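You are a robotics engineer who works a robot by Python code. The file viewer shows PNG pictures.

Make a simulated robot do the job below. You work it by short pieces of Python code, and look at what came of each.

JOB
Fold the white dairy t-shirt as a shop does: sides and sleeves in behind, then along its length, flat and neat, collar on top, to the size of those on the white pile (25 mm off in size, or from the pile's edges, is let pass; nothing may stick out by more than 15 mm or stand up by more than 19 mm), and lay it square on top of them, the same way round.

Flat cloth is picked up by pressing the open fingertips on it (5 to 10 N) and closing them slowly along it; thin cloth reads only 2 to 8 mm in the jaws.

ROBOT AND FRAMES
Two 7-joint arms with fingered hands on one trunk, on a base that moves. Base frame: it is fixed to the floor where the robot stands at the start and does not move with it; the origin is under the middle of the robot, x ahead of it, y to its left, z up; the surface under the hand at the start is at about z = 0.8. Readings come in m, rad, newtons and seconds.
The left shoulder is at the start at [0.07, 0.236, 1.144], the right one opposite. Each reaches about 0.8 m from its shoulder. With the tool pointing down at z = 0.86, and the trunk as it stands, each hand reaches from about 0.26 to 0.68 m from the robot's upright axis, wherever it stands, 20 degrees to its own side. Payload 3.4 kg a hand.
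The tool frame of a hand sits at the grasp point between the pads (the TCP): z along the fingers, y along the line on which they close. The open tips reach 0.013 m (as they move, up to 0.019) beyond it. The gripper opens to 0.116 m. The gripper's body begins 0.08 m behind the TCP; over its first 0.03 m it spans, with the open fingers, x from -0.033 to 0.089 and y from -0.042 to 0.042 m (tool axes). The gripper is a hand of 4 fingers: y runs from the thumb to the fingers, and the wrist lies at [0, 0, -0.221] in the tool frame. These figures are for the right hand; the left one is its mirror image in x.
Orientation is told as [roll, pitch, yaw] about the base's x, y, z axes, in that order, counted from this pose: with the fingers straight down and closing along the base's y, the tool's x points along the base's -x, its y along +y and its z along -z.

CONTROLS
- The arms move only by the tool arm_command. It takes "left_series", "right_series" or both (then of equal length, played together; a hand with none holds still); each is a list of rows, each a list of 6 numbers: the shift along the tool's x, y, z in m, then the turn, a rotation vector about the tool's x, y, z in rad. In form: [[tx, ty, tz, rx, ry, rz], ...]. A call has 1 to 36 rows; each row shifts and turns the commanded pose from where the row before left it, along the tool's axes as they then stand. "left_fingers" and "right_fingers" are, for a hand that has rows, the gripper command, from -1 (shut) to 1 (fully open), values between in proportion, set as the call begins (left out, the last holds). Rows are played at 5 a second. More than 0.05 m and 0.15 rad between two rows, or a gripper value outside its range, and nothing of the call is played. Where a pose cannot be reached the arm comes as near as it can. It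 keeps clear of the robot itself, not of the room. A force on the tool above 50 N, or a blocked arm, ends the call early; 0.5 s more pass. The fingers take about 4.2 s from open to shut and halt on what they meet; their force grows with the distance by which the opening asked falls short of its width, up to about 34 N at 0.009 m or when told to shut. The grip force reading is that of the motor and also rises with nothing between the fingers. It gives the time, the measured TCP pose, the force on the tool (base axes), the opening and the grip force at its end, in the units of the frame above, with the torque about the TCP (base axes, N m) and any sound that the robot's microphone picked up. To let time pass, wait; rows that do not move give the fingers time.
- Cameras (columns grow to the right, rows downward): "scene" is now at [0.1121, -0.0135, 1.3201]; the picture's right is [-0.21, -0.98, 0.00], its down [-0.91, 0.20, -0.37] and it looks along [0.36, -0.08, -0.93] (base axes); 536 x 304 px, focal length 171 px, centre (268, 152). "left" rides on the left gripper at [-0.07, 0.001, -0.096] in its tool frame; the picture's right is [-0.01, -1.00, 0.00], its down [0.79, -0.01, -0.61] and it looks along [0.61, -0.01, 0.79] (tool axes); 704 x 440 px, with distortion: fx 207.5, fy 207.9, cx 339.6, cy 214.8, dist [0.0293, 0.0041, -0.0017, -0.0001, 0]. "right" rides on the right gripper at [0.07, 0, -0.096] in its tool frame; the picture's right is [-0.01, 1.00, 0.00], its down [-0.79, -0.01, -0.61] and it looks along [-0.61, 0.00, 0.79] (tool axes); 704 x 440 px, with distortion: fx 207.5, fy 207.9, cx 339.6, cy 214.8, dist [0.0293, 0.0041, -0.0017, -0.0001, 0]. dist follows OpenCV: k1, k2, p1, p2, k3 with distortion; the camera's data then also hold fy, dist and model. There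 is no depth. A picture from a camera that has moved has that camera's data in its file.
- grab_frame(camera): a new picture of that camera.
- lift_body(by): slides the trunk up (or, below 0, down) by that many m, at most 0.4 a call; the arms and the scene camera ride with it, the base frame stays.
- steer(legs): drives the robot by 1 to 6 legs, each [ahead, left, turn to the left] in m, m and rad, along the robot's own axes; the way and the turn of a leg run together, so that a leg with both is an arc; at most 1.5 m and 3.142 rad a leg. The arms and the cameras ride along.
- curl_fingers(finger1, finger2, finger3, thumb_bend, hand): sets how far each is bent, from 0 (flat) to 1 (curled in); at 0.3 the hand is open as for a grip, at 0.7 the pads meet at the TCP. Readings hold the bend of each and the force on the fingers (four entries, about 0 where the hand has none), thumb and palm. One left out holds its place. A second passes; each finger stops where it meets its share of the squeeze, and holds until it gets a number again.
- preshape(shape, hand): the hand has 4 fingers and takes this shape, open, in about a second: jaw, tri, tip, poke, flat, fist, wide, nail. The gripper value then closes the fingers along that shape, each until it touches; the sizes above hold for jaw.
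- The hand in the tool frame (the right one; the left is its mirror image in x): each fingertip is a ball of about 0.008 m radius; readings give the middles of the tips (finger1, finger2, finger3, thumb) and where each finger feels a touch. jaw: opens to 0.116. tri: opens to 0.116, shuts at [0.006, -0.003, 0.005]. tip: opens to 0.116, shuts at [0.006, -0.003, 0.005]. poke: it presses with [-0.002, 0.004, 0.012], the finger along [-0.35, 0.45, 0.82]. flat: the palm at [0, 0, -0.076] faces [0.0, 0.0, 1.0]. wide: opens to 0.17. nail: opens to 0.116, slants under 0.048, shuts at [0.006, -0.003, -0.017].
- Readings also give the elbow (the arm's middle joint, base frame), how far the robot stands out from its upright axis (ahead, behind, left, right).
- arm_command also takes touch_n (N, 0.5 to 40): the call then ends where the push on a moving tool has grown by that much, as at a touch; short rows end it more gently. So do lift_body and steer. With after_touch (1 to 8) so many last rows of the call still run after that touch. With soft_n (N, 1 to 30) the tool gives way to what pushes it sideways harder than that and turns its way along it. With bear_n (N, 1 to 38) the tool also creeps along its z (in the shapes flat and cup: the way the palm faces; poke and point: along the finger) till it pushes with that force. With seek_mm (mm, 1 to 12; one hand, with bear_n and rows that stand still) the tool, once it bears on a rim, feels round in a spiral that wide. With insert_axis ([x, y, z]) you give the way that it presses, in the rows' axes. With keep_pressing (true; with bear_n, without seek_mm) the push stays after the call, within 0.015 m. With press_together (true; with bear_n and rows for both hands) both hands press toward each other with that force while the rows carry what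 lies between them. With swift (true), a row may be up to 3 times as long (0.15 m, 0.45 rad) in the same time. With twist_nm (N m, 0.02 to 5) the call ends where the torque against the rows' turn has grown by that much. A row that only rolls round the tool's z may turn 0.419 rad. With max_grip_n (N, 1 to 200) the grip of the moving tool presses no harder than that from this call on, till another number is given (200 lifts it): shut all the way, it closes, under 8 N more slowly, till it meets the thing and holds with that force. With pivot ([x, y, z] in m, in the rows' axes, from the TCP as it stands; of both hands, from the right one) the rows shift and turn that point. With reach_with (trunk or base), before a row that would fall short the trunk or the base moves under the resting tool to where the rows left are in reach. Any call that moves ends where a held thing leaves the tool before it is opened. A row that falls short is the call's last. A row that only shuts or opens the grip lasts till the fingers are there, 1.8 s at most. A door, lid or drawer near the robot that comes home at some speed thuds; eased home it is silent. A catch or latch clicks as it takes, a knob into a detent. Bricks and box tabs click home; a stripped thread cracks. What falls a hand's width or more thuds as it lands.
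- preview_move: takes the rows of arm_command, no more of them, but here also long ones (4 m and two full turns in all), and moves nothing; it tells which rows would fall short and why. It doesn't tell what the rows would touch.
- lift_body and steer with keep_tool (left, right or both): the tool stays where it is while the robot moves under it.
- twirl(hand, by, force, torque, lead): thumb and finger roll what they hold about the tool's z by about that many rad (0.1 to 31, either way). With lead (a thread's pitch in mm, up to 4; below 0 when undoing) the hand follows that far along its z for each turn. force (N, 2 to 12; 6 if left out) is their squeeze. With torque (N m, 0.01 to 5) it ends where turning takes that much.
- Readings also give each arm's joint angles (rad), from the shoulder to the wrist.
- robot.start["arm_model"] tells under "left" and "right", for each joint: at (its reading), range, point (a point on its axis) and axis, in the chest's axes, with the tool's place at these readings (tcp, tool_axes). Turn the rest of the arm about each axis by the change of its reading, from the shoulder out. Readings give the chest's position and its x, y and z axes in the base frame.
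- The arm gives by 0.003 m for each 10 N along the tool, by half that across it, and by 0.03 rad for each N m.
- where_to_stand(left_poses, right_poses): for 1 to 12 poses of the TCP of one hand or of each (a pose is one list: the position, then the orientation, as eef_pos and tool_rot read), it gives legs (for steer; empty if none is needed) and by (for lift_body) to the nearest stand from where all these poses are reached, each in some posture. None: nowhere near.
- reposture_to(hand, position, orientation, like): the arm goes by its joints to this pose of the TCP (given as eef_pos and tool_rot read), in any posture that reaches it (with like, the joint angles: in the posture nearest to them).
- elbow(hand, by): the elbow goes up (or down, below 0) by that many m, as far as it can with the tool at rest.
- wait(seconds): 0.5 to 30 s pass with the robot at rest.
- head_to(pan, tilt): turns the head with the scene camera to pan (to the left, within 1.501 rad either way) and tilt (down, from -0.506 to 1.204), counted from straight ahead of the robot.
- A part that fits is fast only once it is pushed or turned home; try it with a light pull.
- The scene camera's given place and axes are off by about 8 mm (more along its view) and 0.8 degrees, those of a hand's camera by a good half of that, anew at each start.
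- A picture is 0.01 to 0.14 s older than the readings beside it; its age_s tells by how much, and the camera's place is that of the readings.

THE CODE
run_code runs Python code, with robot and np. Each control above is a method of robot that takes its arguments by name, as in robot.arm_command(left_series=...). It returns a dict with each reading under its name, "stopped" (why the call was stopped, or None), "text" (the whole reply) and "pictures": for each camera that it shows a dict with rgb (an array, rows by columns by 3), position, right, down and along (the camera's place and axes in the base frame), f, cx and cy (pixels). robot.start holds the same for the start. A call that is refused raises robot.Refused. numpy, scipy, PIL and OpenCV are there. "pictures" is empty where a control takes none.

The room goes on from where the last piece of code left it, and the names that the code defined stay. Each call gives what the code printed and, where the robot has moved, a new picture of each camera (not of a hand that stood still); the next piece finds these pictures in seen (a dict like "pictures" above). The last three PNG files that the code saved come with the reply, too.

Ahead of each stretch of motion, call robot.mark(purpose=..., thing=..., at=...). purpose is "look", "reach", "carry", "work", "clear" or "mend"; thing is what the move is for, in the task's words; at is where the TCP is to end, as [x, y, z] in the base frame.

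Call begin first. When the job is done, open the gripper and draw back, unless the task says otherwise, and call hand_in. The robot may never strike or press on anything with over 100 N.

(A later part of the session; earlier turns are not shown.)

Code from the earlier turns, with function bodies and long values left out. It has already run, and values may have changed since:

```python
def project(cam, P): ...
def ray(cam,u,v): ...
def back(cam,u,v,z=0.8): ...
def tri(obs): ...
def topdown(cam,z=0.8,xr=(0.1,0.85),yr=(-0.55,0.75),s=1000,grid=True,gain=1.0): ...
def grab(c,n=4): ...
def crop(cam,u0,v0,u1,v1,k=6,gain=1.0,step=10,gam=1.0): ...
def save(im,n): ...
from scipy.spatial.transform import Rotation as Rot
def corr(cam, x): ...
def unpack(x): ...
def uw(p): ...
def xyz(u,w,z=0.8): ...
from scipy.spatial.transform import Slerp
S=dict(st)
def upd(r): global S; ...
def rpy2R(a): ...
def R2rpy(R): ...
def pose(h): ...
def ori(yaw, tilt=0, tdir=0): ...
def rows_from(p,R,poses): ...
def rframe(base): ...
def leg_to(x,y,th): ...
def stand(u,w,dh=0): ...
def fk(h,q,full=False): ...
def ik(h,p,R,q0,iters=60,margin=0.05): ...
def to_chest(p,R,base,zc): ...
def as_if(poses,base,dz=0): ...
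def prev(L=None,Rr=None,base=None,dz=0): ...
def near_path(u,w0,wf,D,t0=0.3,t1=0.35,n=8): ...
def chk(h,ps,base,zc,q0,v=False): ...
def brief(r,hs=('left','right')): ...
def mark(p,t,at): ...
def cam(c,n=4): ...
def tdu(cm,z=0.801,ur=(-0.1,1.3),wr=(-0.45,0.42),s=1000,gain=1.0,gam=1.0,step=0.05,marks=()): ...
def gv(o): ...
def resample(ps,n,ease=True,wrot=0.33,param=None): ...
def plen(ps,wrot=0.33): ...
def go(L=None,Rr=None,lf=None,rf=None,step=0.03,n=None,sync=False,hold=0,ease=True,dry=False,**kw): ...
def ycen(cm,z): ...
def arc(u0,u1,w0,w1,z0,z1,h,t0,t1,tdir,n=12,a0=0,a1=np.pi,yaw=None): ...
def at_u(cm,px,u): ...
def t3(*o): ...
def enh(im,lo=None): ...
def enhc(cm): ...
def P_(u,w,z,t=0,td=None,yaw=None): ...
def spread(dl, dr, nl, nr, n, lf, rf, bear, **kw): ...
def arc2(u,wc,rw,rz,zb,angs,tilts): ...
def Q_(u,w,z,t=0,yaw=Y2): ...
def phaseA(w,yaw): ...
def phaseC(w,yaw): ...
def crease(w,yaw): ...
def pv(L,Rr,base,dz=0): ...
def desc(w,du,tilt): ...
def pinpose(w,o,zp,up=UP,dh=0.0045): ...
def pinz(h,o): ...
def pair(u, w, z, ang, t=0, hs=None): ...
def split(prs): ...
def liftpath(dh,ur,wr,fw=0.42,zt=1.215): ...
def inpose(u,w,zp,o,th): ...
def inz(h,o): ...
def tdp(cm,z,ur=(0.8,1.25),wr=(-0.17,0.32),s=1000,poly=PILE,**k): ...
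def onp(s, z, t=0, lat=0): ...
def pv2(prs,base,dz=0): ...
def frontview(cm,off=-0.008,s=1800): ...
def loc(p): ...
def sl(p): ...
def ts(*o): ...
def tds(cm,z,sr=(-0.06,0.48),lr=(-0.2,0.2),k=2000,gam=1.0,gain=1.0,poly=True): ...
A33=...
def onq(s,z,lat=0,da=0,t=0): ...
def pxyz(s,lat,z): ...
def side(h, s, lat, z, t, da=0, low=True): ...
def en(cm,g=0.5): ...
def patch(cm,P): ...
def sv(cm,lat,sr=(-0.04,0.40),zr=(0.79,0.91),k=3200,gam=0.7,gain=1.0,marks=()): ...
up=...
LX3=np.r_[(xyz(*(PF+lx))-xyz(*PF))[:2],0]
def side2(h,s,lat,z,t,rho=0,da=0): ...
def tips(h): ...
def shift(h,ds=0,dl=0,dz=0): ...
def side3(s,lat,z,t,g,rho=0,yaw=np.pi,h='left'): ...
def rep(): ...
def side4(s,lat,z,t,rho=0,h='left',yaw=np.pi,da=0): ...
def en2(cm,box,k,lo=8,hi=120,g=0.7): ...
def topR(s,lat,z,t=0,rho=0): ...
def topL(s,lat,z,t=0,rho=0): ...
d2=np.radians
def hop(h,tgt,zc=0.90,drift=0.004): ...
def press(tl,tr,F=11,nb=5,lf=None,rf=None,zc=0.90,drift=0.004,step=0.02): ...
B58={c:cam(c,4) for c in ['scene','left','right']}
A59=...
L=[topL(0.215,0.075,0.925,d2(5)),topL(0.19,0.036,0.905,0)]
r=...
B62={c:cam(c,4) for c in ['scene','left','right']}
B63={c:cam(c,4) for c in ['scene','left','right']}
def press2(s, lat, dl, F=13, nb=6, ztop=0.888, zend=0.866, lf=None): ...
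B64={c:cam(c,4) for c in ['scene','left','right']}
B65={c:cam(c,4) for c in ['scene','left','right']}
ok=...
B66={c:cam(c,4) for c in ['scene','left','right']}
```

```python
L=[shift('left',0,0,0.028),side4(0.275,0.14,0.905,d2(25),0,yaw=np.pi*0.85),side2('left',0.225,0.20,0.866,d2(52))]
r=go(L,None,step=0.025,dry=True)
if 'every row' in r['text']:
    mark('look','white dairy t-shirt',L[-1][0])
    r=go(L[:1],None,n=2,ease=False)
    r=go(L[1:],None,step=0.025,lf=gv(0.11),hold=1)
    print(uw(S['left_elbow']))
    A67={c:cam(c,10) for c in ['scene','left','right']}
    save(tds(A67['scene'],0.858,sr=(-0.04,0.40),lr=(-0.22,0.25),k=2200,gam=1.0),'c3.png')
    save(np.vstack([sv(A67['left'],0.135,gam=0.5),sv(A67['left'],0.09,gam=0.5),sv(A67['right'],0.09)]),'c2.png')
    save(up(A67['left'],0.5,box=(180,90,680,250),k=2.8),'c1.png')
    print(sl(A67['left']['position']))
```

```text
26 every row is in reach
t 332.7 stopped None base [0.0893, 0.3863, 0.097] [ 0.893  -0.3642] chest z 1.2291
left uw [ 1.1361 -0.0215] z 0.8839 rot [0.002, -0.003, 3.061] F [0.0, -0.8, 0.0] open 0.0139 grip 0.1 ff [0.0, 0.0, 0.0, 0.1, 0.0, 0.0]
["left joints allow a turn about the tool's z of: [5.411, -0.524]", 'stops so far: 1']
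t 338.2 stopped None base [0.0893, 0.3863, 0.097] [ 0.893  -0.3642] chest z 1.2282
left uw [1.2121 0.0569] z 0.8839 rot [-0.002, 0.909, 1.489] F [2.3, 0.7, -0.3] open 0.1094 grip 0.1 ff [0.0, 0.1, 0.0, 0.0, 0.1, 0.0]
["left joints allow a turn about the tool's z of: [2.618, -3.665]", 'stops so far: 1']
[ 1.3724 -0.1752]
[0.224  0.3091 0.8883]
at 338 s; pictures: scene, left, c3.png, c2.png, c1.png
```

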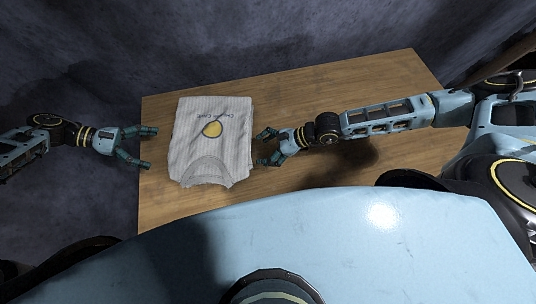

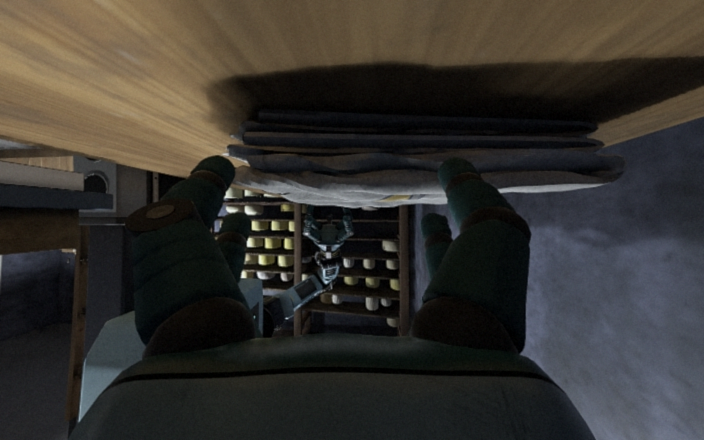

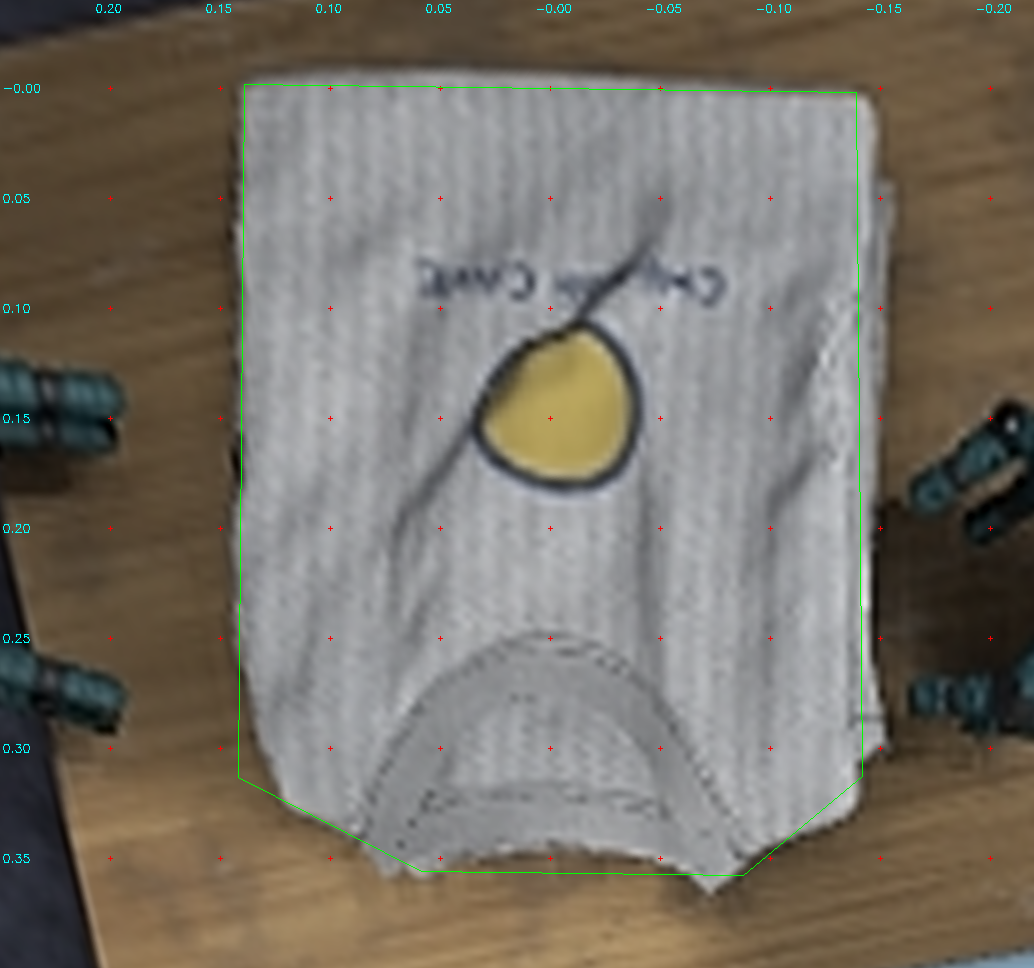

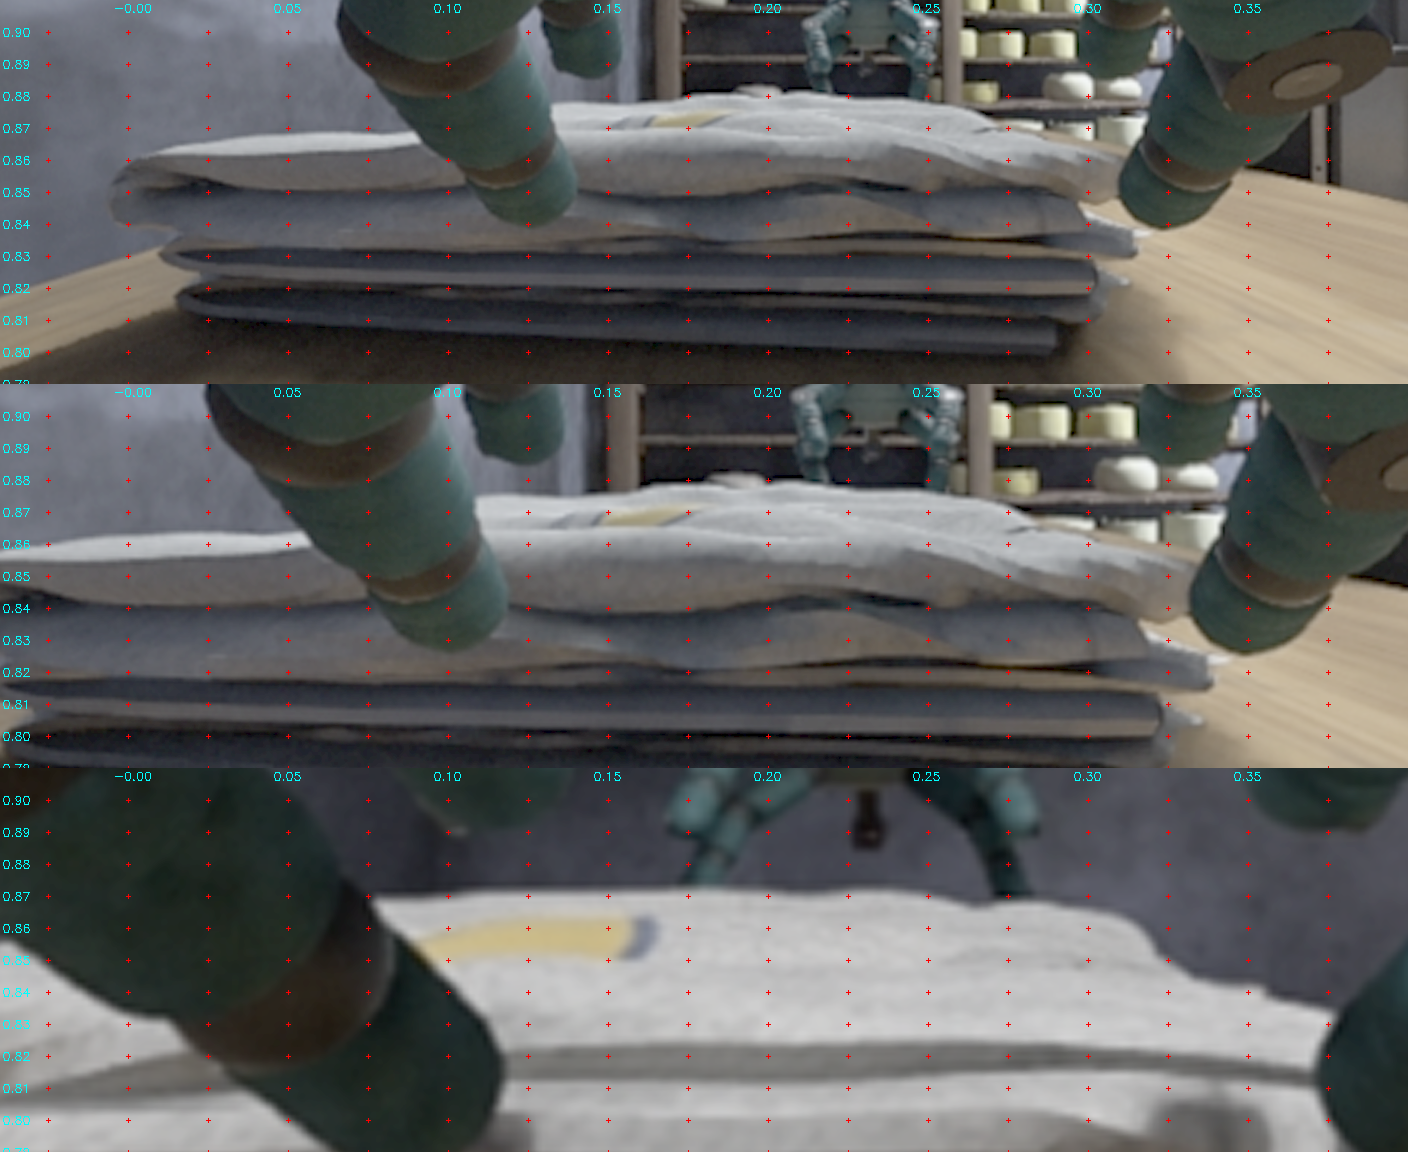

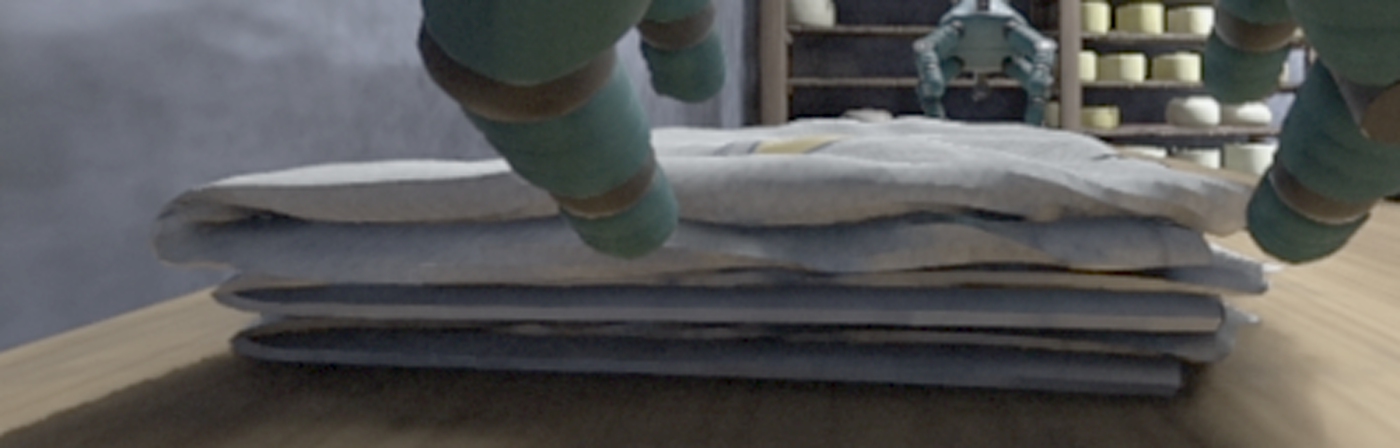

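```python
kw_=dict(sr=(0.0,0.37),lr=(0.08,0.18),k=3000,gam=0.55)
save(np.hstack([tds(B['left'],0.845,**kw_) for B in (A59,B64,B65,B66)]),'c1.png')
sc=cam('scene',24)
save(np.hstack([tds(sc,0.846,sr=(-0.03,0.38),lr=(0.08,0.18),k=2800,gam=0.8),tds(sc,0.848,sr=(-0.03,0.38),lr=(-0.18,-0.08),k=2800,gam=1.0),tds(B58['right'],0.846,sr=(-0.03,0.38),lr=(-0.18,-0.08),k=2800,gam=0.8)]),'c2.png')
save(crop(A67['right'],340,120,470,215,k=9,gam=0.8)[::-1,::-1].copy(),'c3.png')
```

```text
at 338 s; pictures: c1.png, c2.png, c3.png
```

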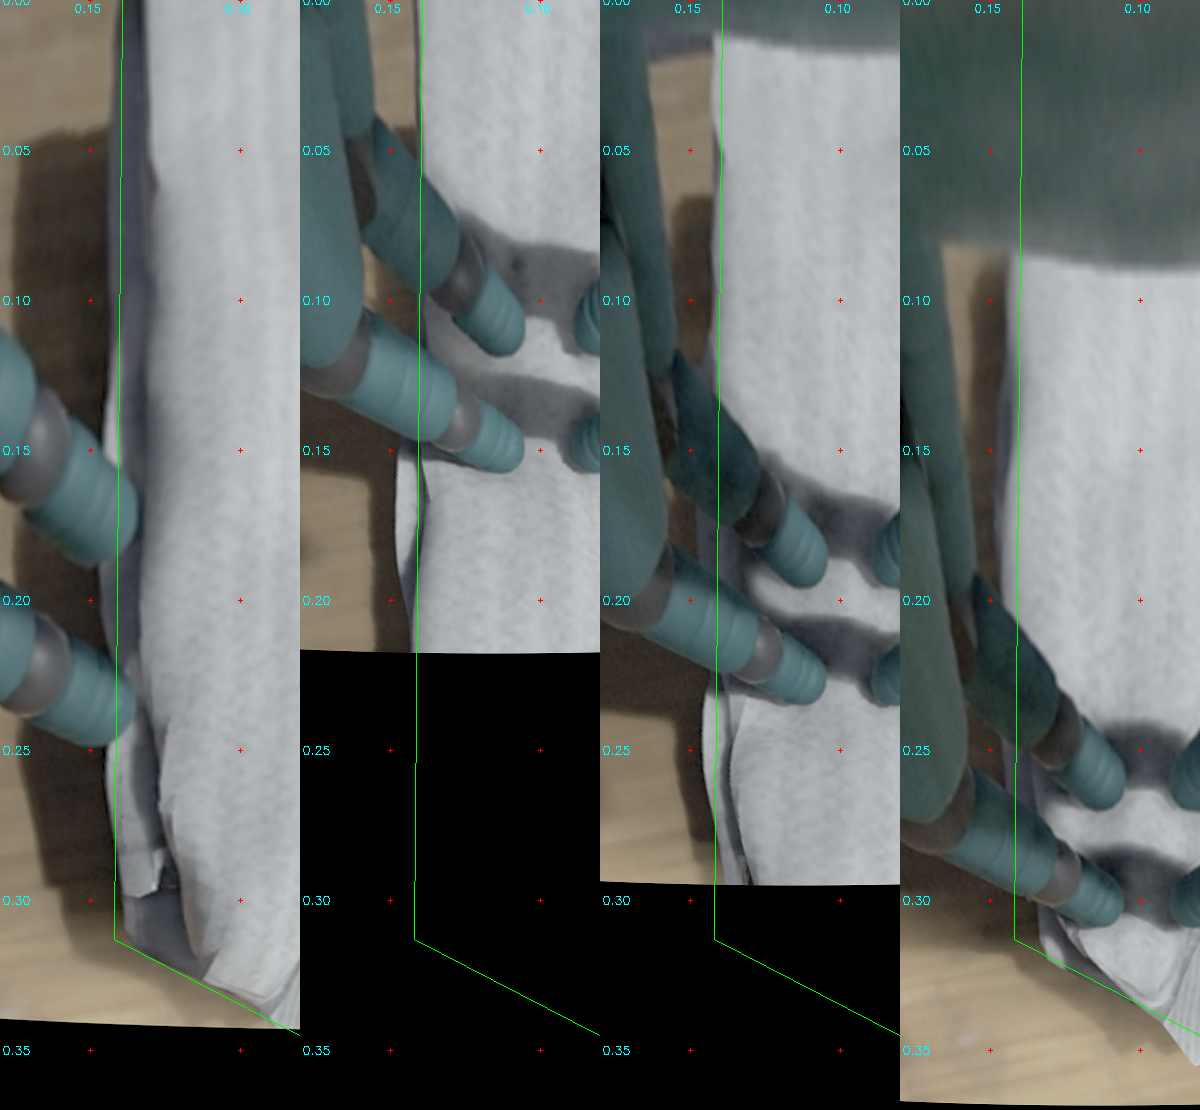

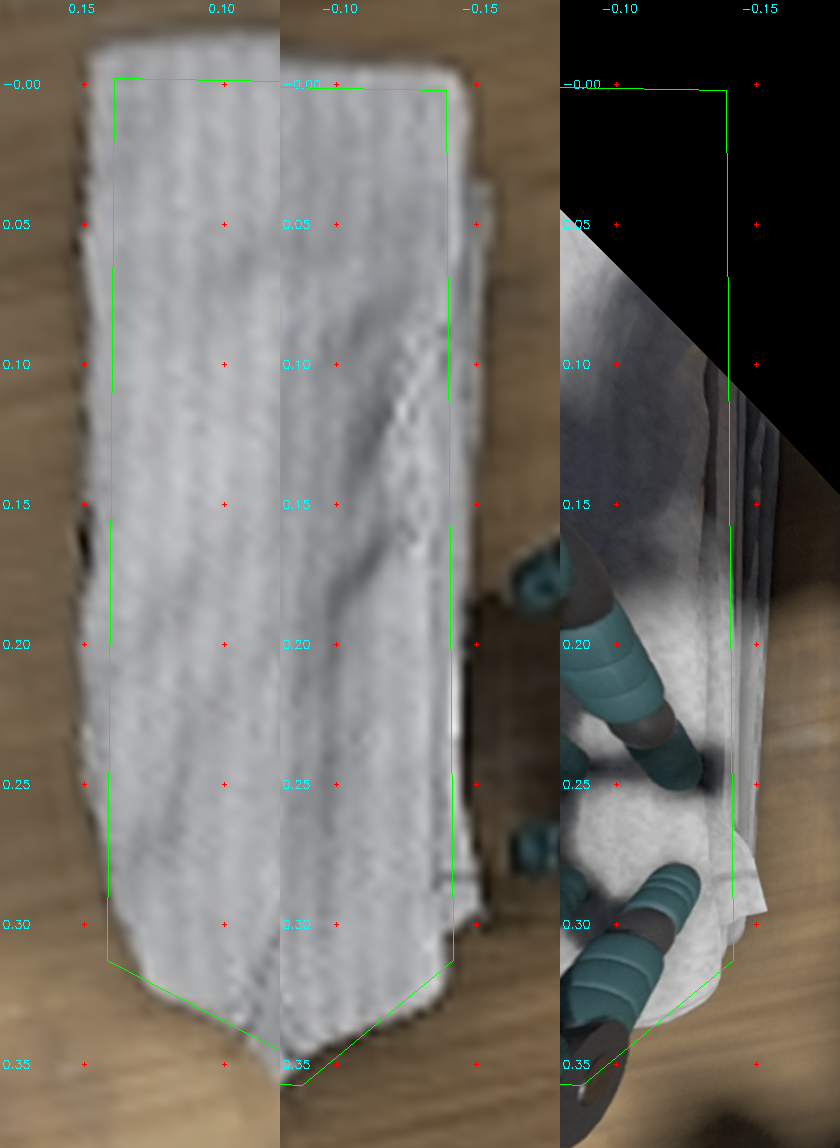

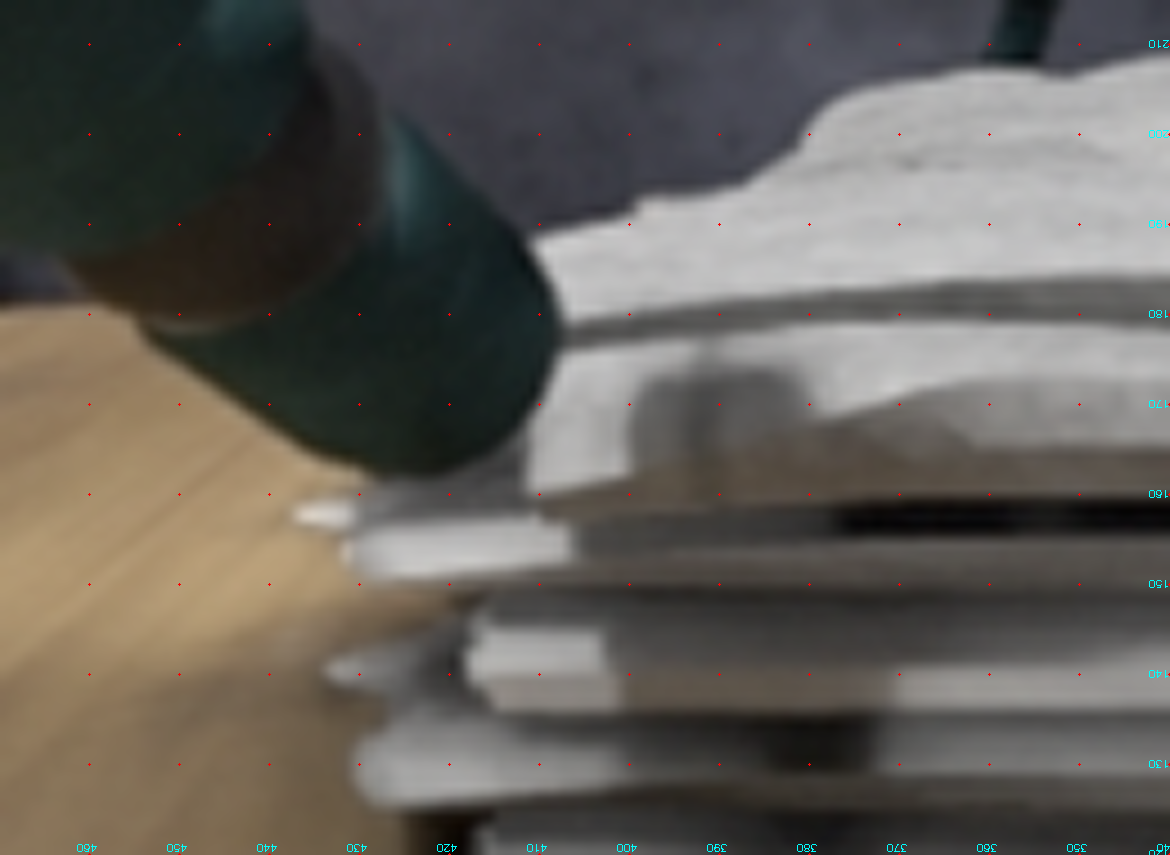

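```python
T5=d2(56); da=d2(-8)
Rr=[side2('right',0.247,-0.178,0.8505,T5,d2(1.5),da),side2('right',0.247,-0.144,0.849,T5,d2(1.5),da)]
p,R=Rr[-1]; print([sl(p+R@np.array(t)) for t in S['right_fingertips']])
r=go(None,Rr,n=9,dry=True)
if 'every row' in r['text']:
    mark('work','white dairy t-shirt',Rr[-1][0])
    r=go(None,Rr,n=9,hold=3,touch_n=8); print(tips('right')[[0,3]])
    B68={c:cam(c,4) for c in ['scene','right']}
    R2_=[side2('right',0.247,-0.165,0.853,T5,d2(1),da),side2('right',0.243,-0.195,0.868,d2(52),0,da*0.5)]
    mark('clear','white dairy t-shirt',R2_[-1][0])
    r=go(None,R2_,n=6,hold=1,rf=None)
    A69={c:cam(c,10) for c in ['scene','left','right']}
    save(np.hstack([tds(B['scene'],0.85,sr=(0.1,0.38),lr=(-0.2,-0.05),k=3000) for B in (A67,B68,A69)]),'c1.png')
    save(np.vstack([sv(A67['right'],-0.138),sv(A69['right'],-0.138),sv(A69['left'],0.135,gam=0.5)]),'c2.png')
    save(tds(A69['scene'],0.858,sr=(-0.04,0.40),lr=(-0.22,0.25),k=2200,gam=1.0),'c3.png')
```

```text
[array([ 0.2897, -0.1382,  0.8473]), array([ 0.2871, -0.117 ,  0.8789]), array([ 0.2025, -0.1293,  0.8815]), array([ 0.2045, -0.1501,  0.8509])]
9 every row is in reach
t 341.4 stopped None base [0.0893, 0.3863, 0.097] [ 0.893  -0.3642] chest z 1.2298
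right uw [ 0.8941 -0.0317] z 0.868 rot [-0.042, -0.979, 1.382] F [-1.8, -0.8, 1.9] open 0.0703 grip 0.0 ff [0.1, 0.0, 0.1, 0.1, 0.0, 0.0]
["right joints allow a turn about the tool's z of: [2.618, -5.061]", 'stops so far: 1']
[[ 0.2903 -0.138   0.8478]
 [ 0.2051 -0.1502  0.8513]]
t 343.1 stopped None base [0.0893, 0.3863, 0.097] [ 0.893  -0.3642] chest z 1.2298
right uw [ 0.8443 -0.0368] z 0.8858 rot [-0.002, -0.908, 1.424] F [-1.6, 0.0, 0.8] open 0.0703 grip 0.0 ff [0.0, 0.1, 0.0, 0.0, 0.0, 0.0]
["right joints allow a turn about the tool's z of: [2.618, -5.236]", 'stops so far: 1']
at 343 s; pictures: scene, right, c1.png, c2.png, c3.png
```

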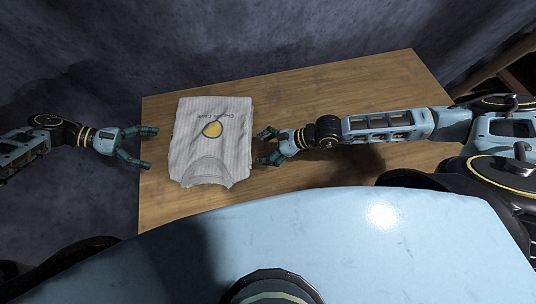

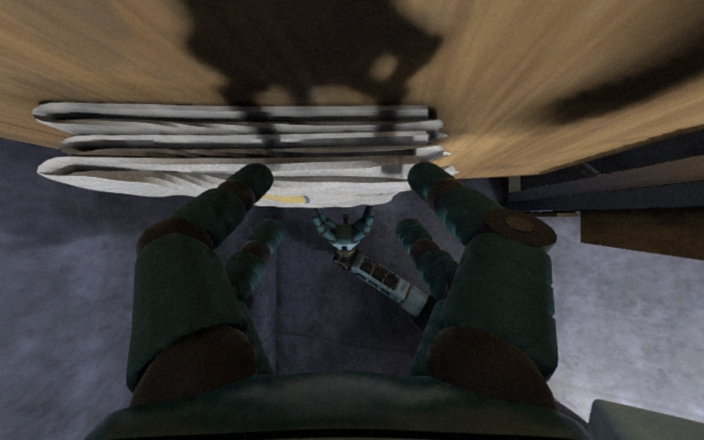

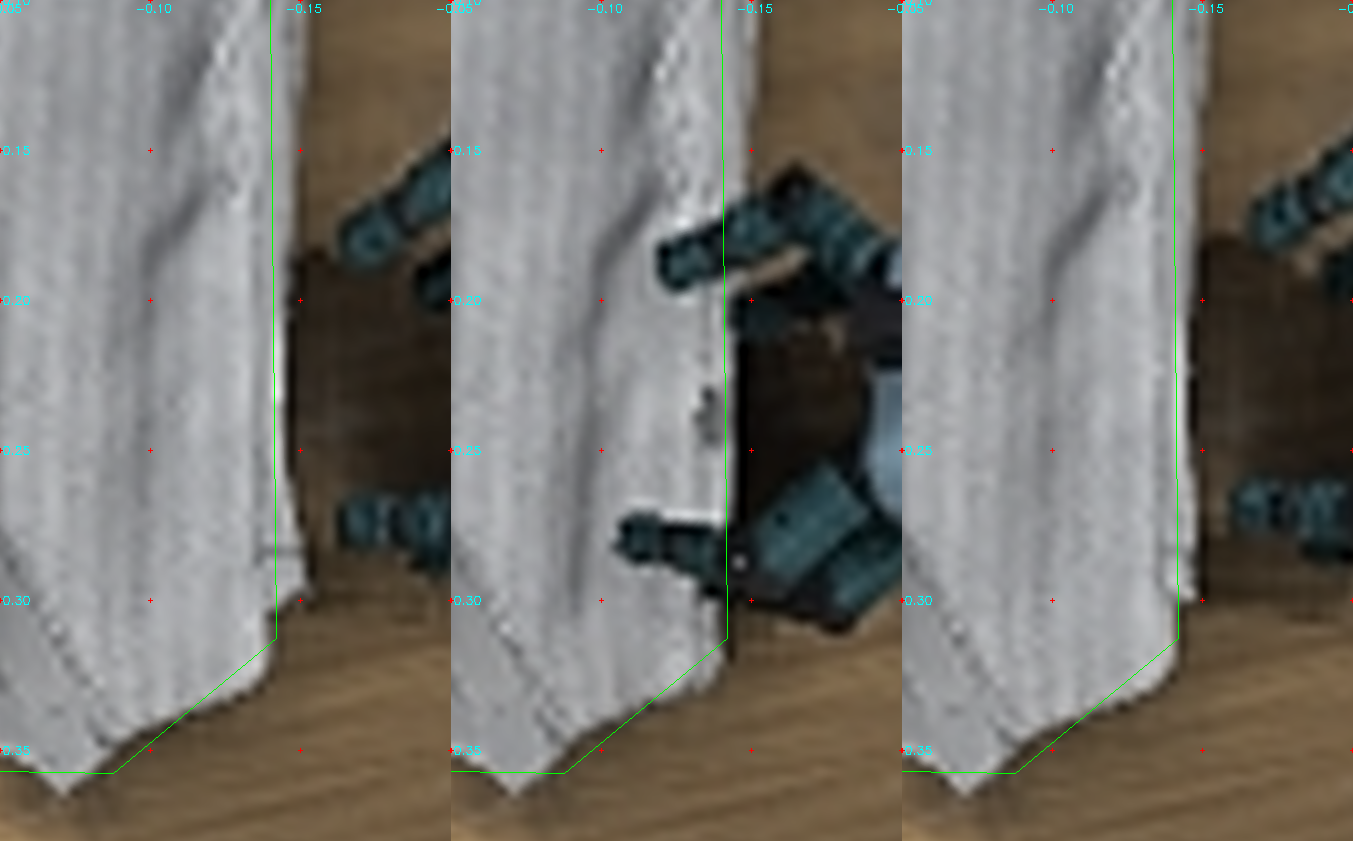

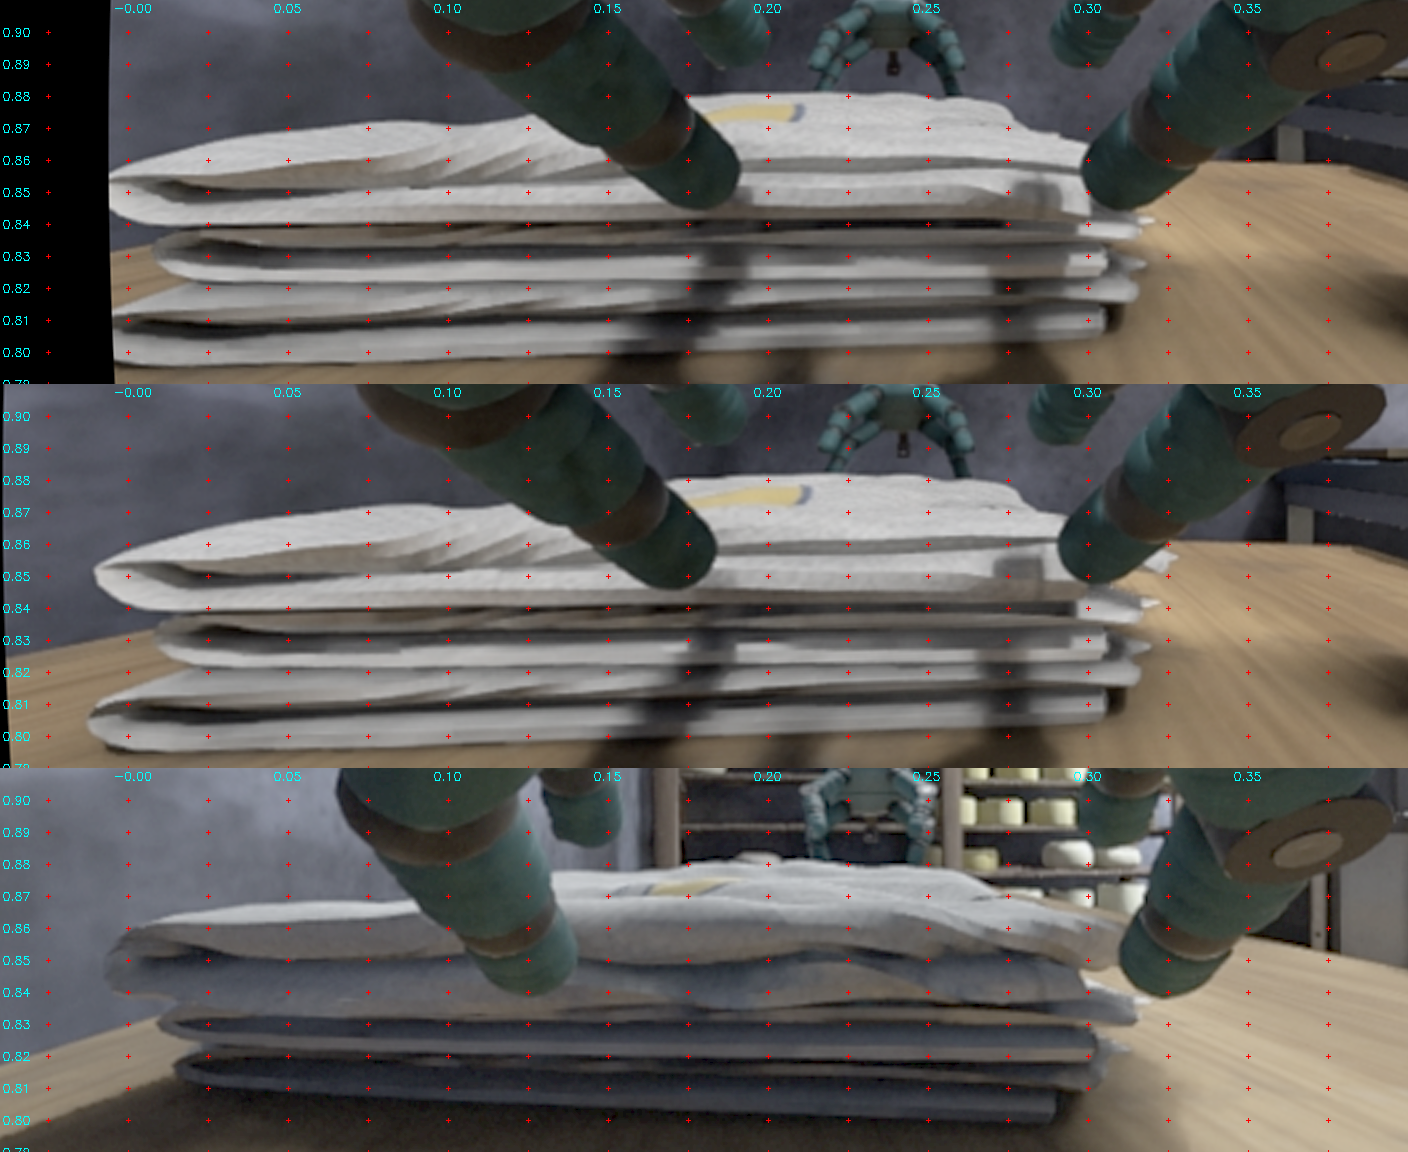

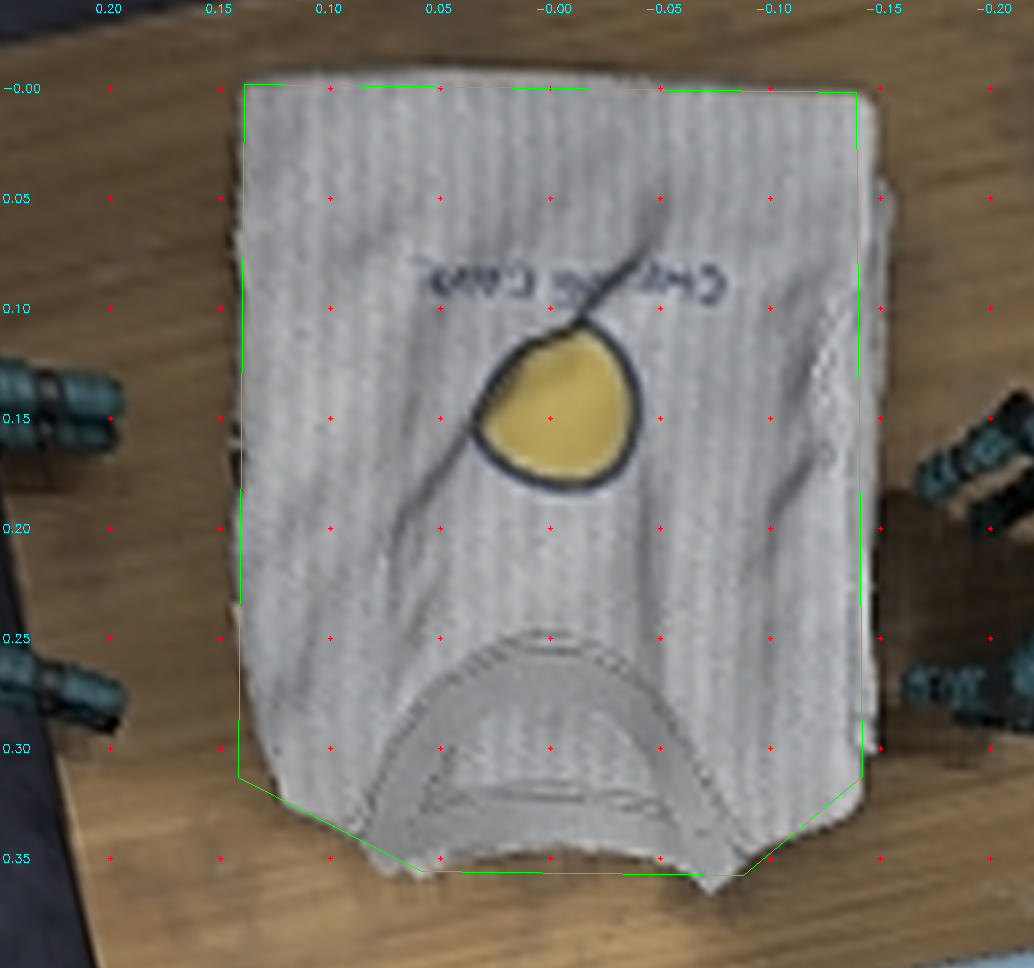

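```python
Lq,Rq=onq(0.21,1.04)
L=[side2('left',0.22,0.195,0.93,d2(38)),Lq]; Rr=[side2('right',0.235,-0.19,0.93,d2(38)),Rq]
r=go(L,Rr,step=0.03,sync=True,dry=True)
if 'every row' in r['text']:
    mark('clear','white dairy t-shirt',Lq[0])
    r=go(L,Rr,step=0.03,sync=True,lf=1,rf=1,hold=1)
    print(uw(S['left_elbow']))
    A70={c:cam(c,12) for c in ['scene','left','right']}
    print(sl(A70['left']['position']),sl(A70['right']['position']))
    kw_=dict(sr=(-0.03,0.39),k=2700)
    save(np.hstack([tds(A70['left'],0.848,lr=(0.0,0.18),gam=0.6,**kw_),tds(A70['right'],0.848,lr=(-0.18,0.0),gam=0.75,**kw_)]),'c1.png')
    save(np.hstack([tds(A33['left'],0.833,lr=(0.0,0.18),gam=0.6,**kw_),tds(A33['right'],0.833,lr=(-0.18,0.0),gam=0.75,**kw_)]),'c2.png')
```

```text
11 every row is in reach
t 346.6 stopped None base [0.0893, 0.3863, 0.097] [ 0.893  -0.3642] chest z 1.2299
left uw [1.1325 0.055 ] z 1.0402 rot [-0.003, 0.005, 1.487] F [0.3, -0.4, 0.2] open 0.1155 grip 0.0 ff [0.1, 0.0, 0.1, 0.0, 0.0, 0.0]
right uw [0.9106 0.0091] z 1.04 rot [0.002, -0.007, 1.489] F [-0.3, 0.1, 0.1] open 0.1151 grip 0.0 ff [0.0, 0.0, 0.0, 0.0, 0.1, 0.0]
["left joints allow a turn about the tool's z of: [3.665, -2.269]", "right joints allow a turn about the tool's z of: [1.222, -4.712]", 'stops so far: 1']
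[ 1.3628 -0.1461]
[0.2099 0.1818 1.1358] [ 0.2095 -0.1819  1.1329]
at 347 s; pictures: scene, right, left, c1.png, c2.png
```

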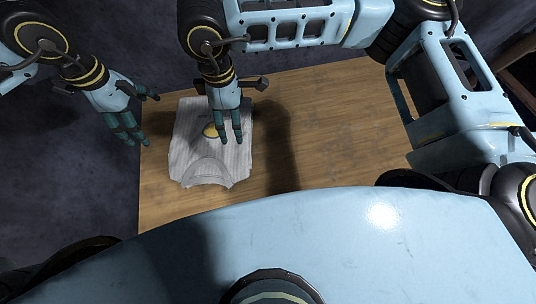

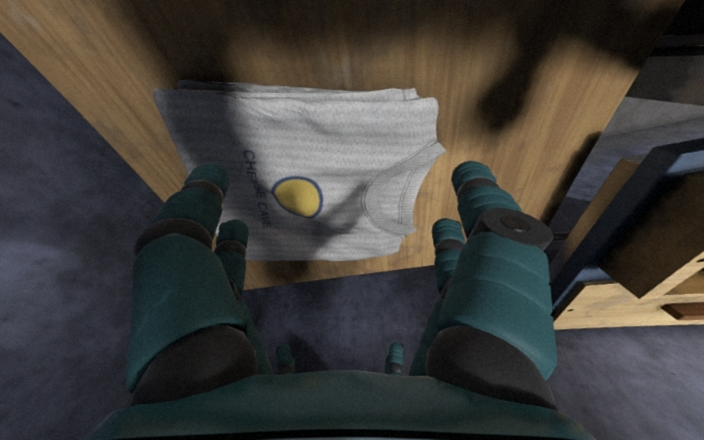

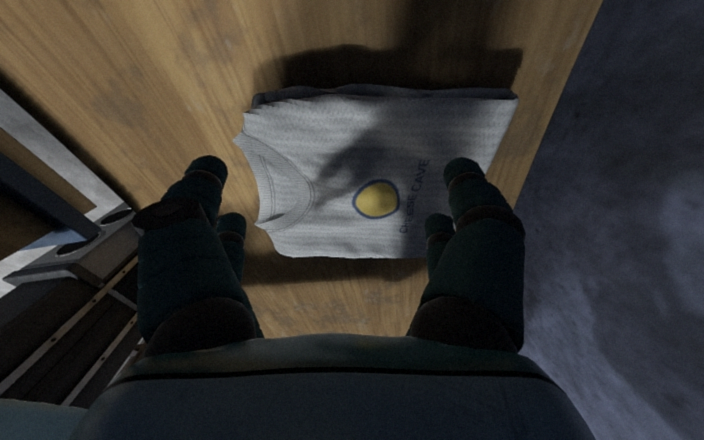

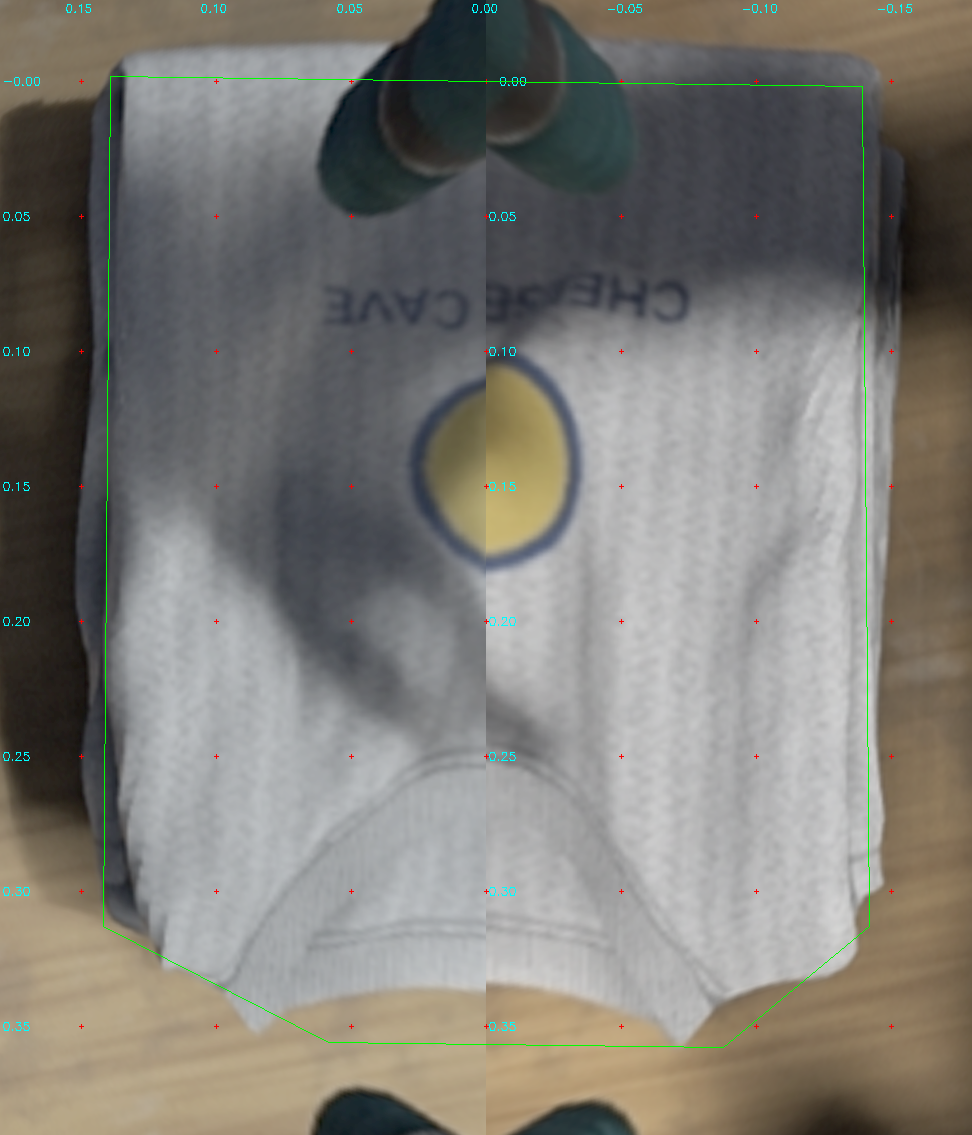

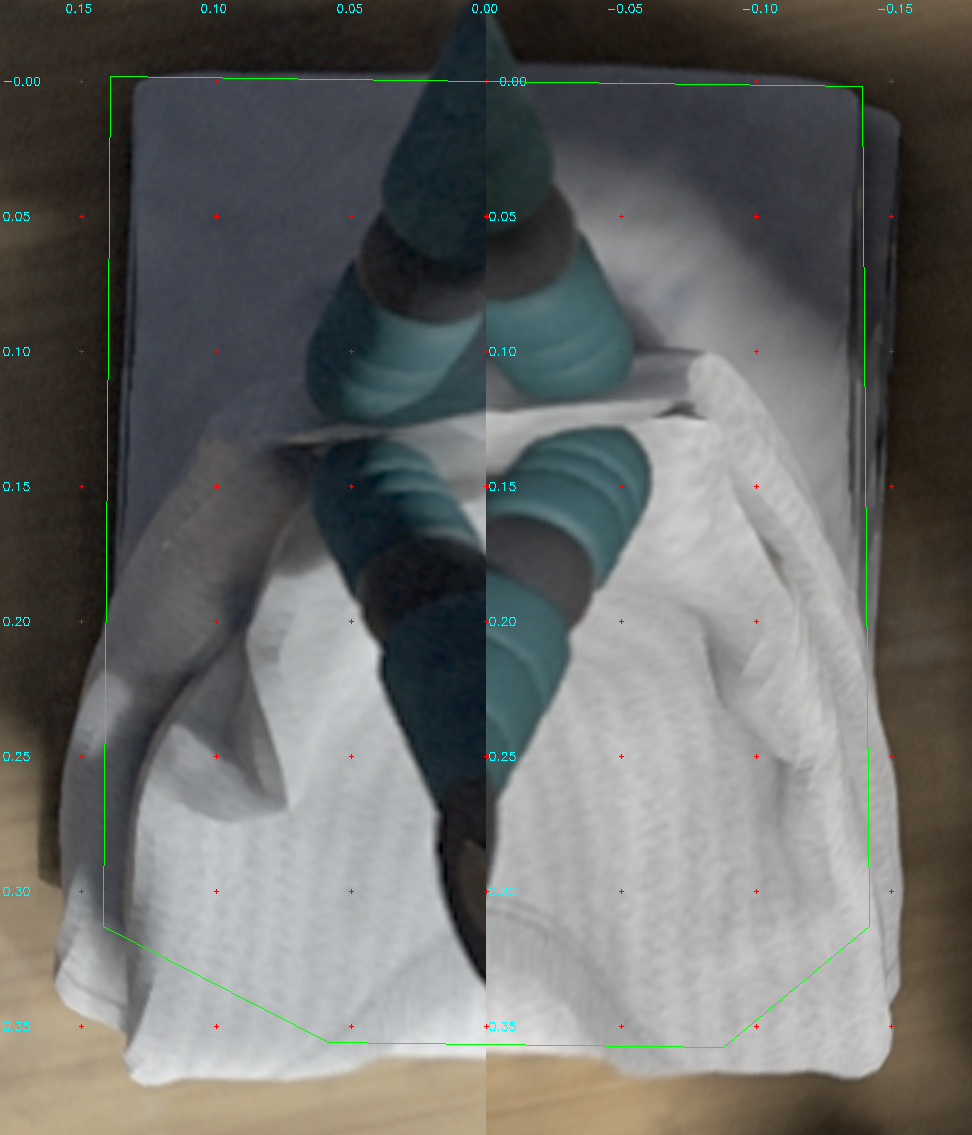

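```python
G=0.04; T3=d2(42); SS_=0.208
pe,Re=side3(SS_,0.152,0.868,T3,G)
p0,R0_=pose('left'); Rm=Slerp([0,1],Rot.from_matrix([R0_,Re]))([0.85]).as_matrix()
L=[(pe+0.008*LX3+[0,0,0.04],Rm[0]),(pe,Re)]
r=go(L,None,n=18,dry=True)
if 'every row' in r['text']:
    mark('mend','white dairy t-shirt',pe)
    r=go(L,None,n=18,lf=gv(G),hold=2); FL0=np.array(S['left_mean force']); ML0=np.array(S['left_moment'])
    print(uw(S['left_elbow']),tips('left'))
    B71={c:cam(c,6) for c in ['left','right']}
    save(crop(B71['left'],220,0,520,330,k=3,gam=0.55,step=20),'c1.png')
    save(np.hstack([tds(B71['left'],z,sr=(0.05,0.36),lr=(0.05,0.19),k=3200,gam=0.55) for z in (0.845,0.858)]),'c2.png')
```

```text
18 every row is in reach
t 350.7 stopped None base [0.0893, 0.3863, 0.097] [ 0.893  -0.3642] chest z 1.2301
left uw [1.153  0.0606] z 0.8906 rot [0.731, -0.007, 3.06] F [2.3, 0.4, -0.4] open 0.0401 grip 0.1 ff [0.0, 0.1, 0.0, 0.0, 0.1, 0.0]
["left joints allow a turn about the tool's z of: [4.363, -1.571]", 'stops so far: 1']
[ 1.3756 -0.1768] [[0.2275 0.1096 0.9068]
 [0.1891 0.1103 0.9063]
 [0.1903 0.1532 0.8687]
 [0.2276 0.1536 0.8686]]
at 351 s; pictures: scene, left, c1.png, c2.png
```

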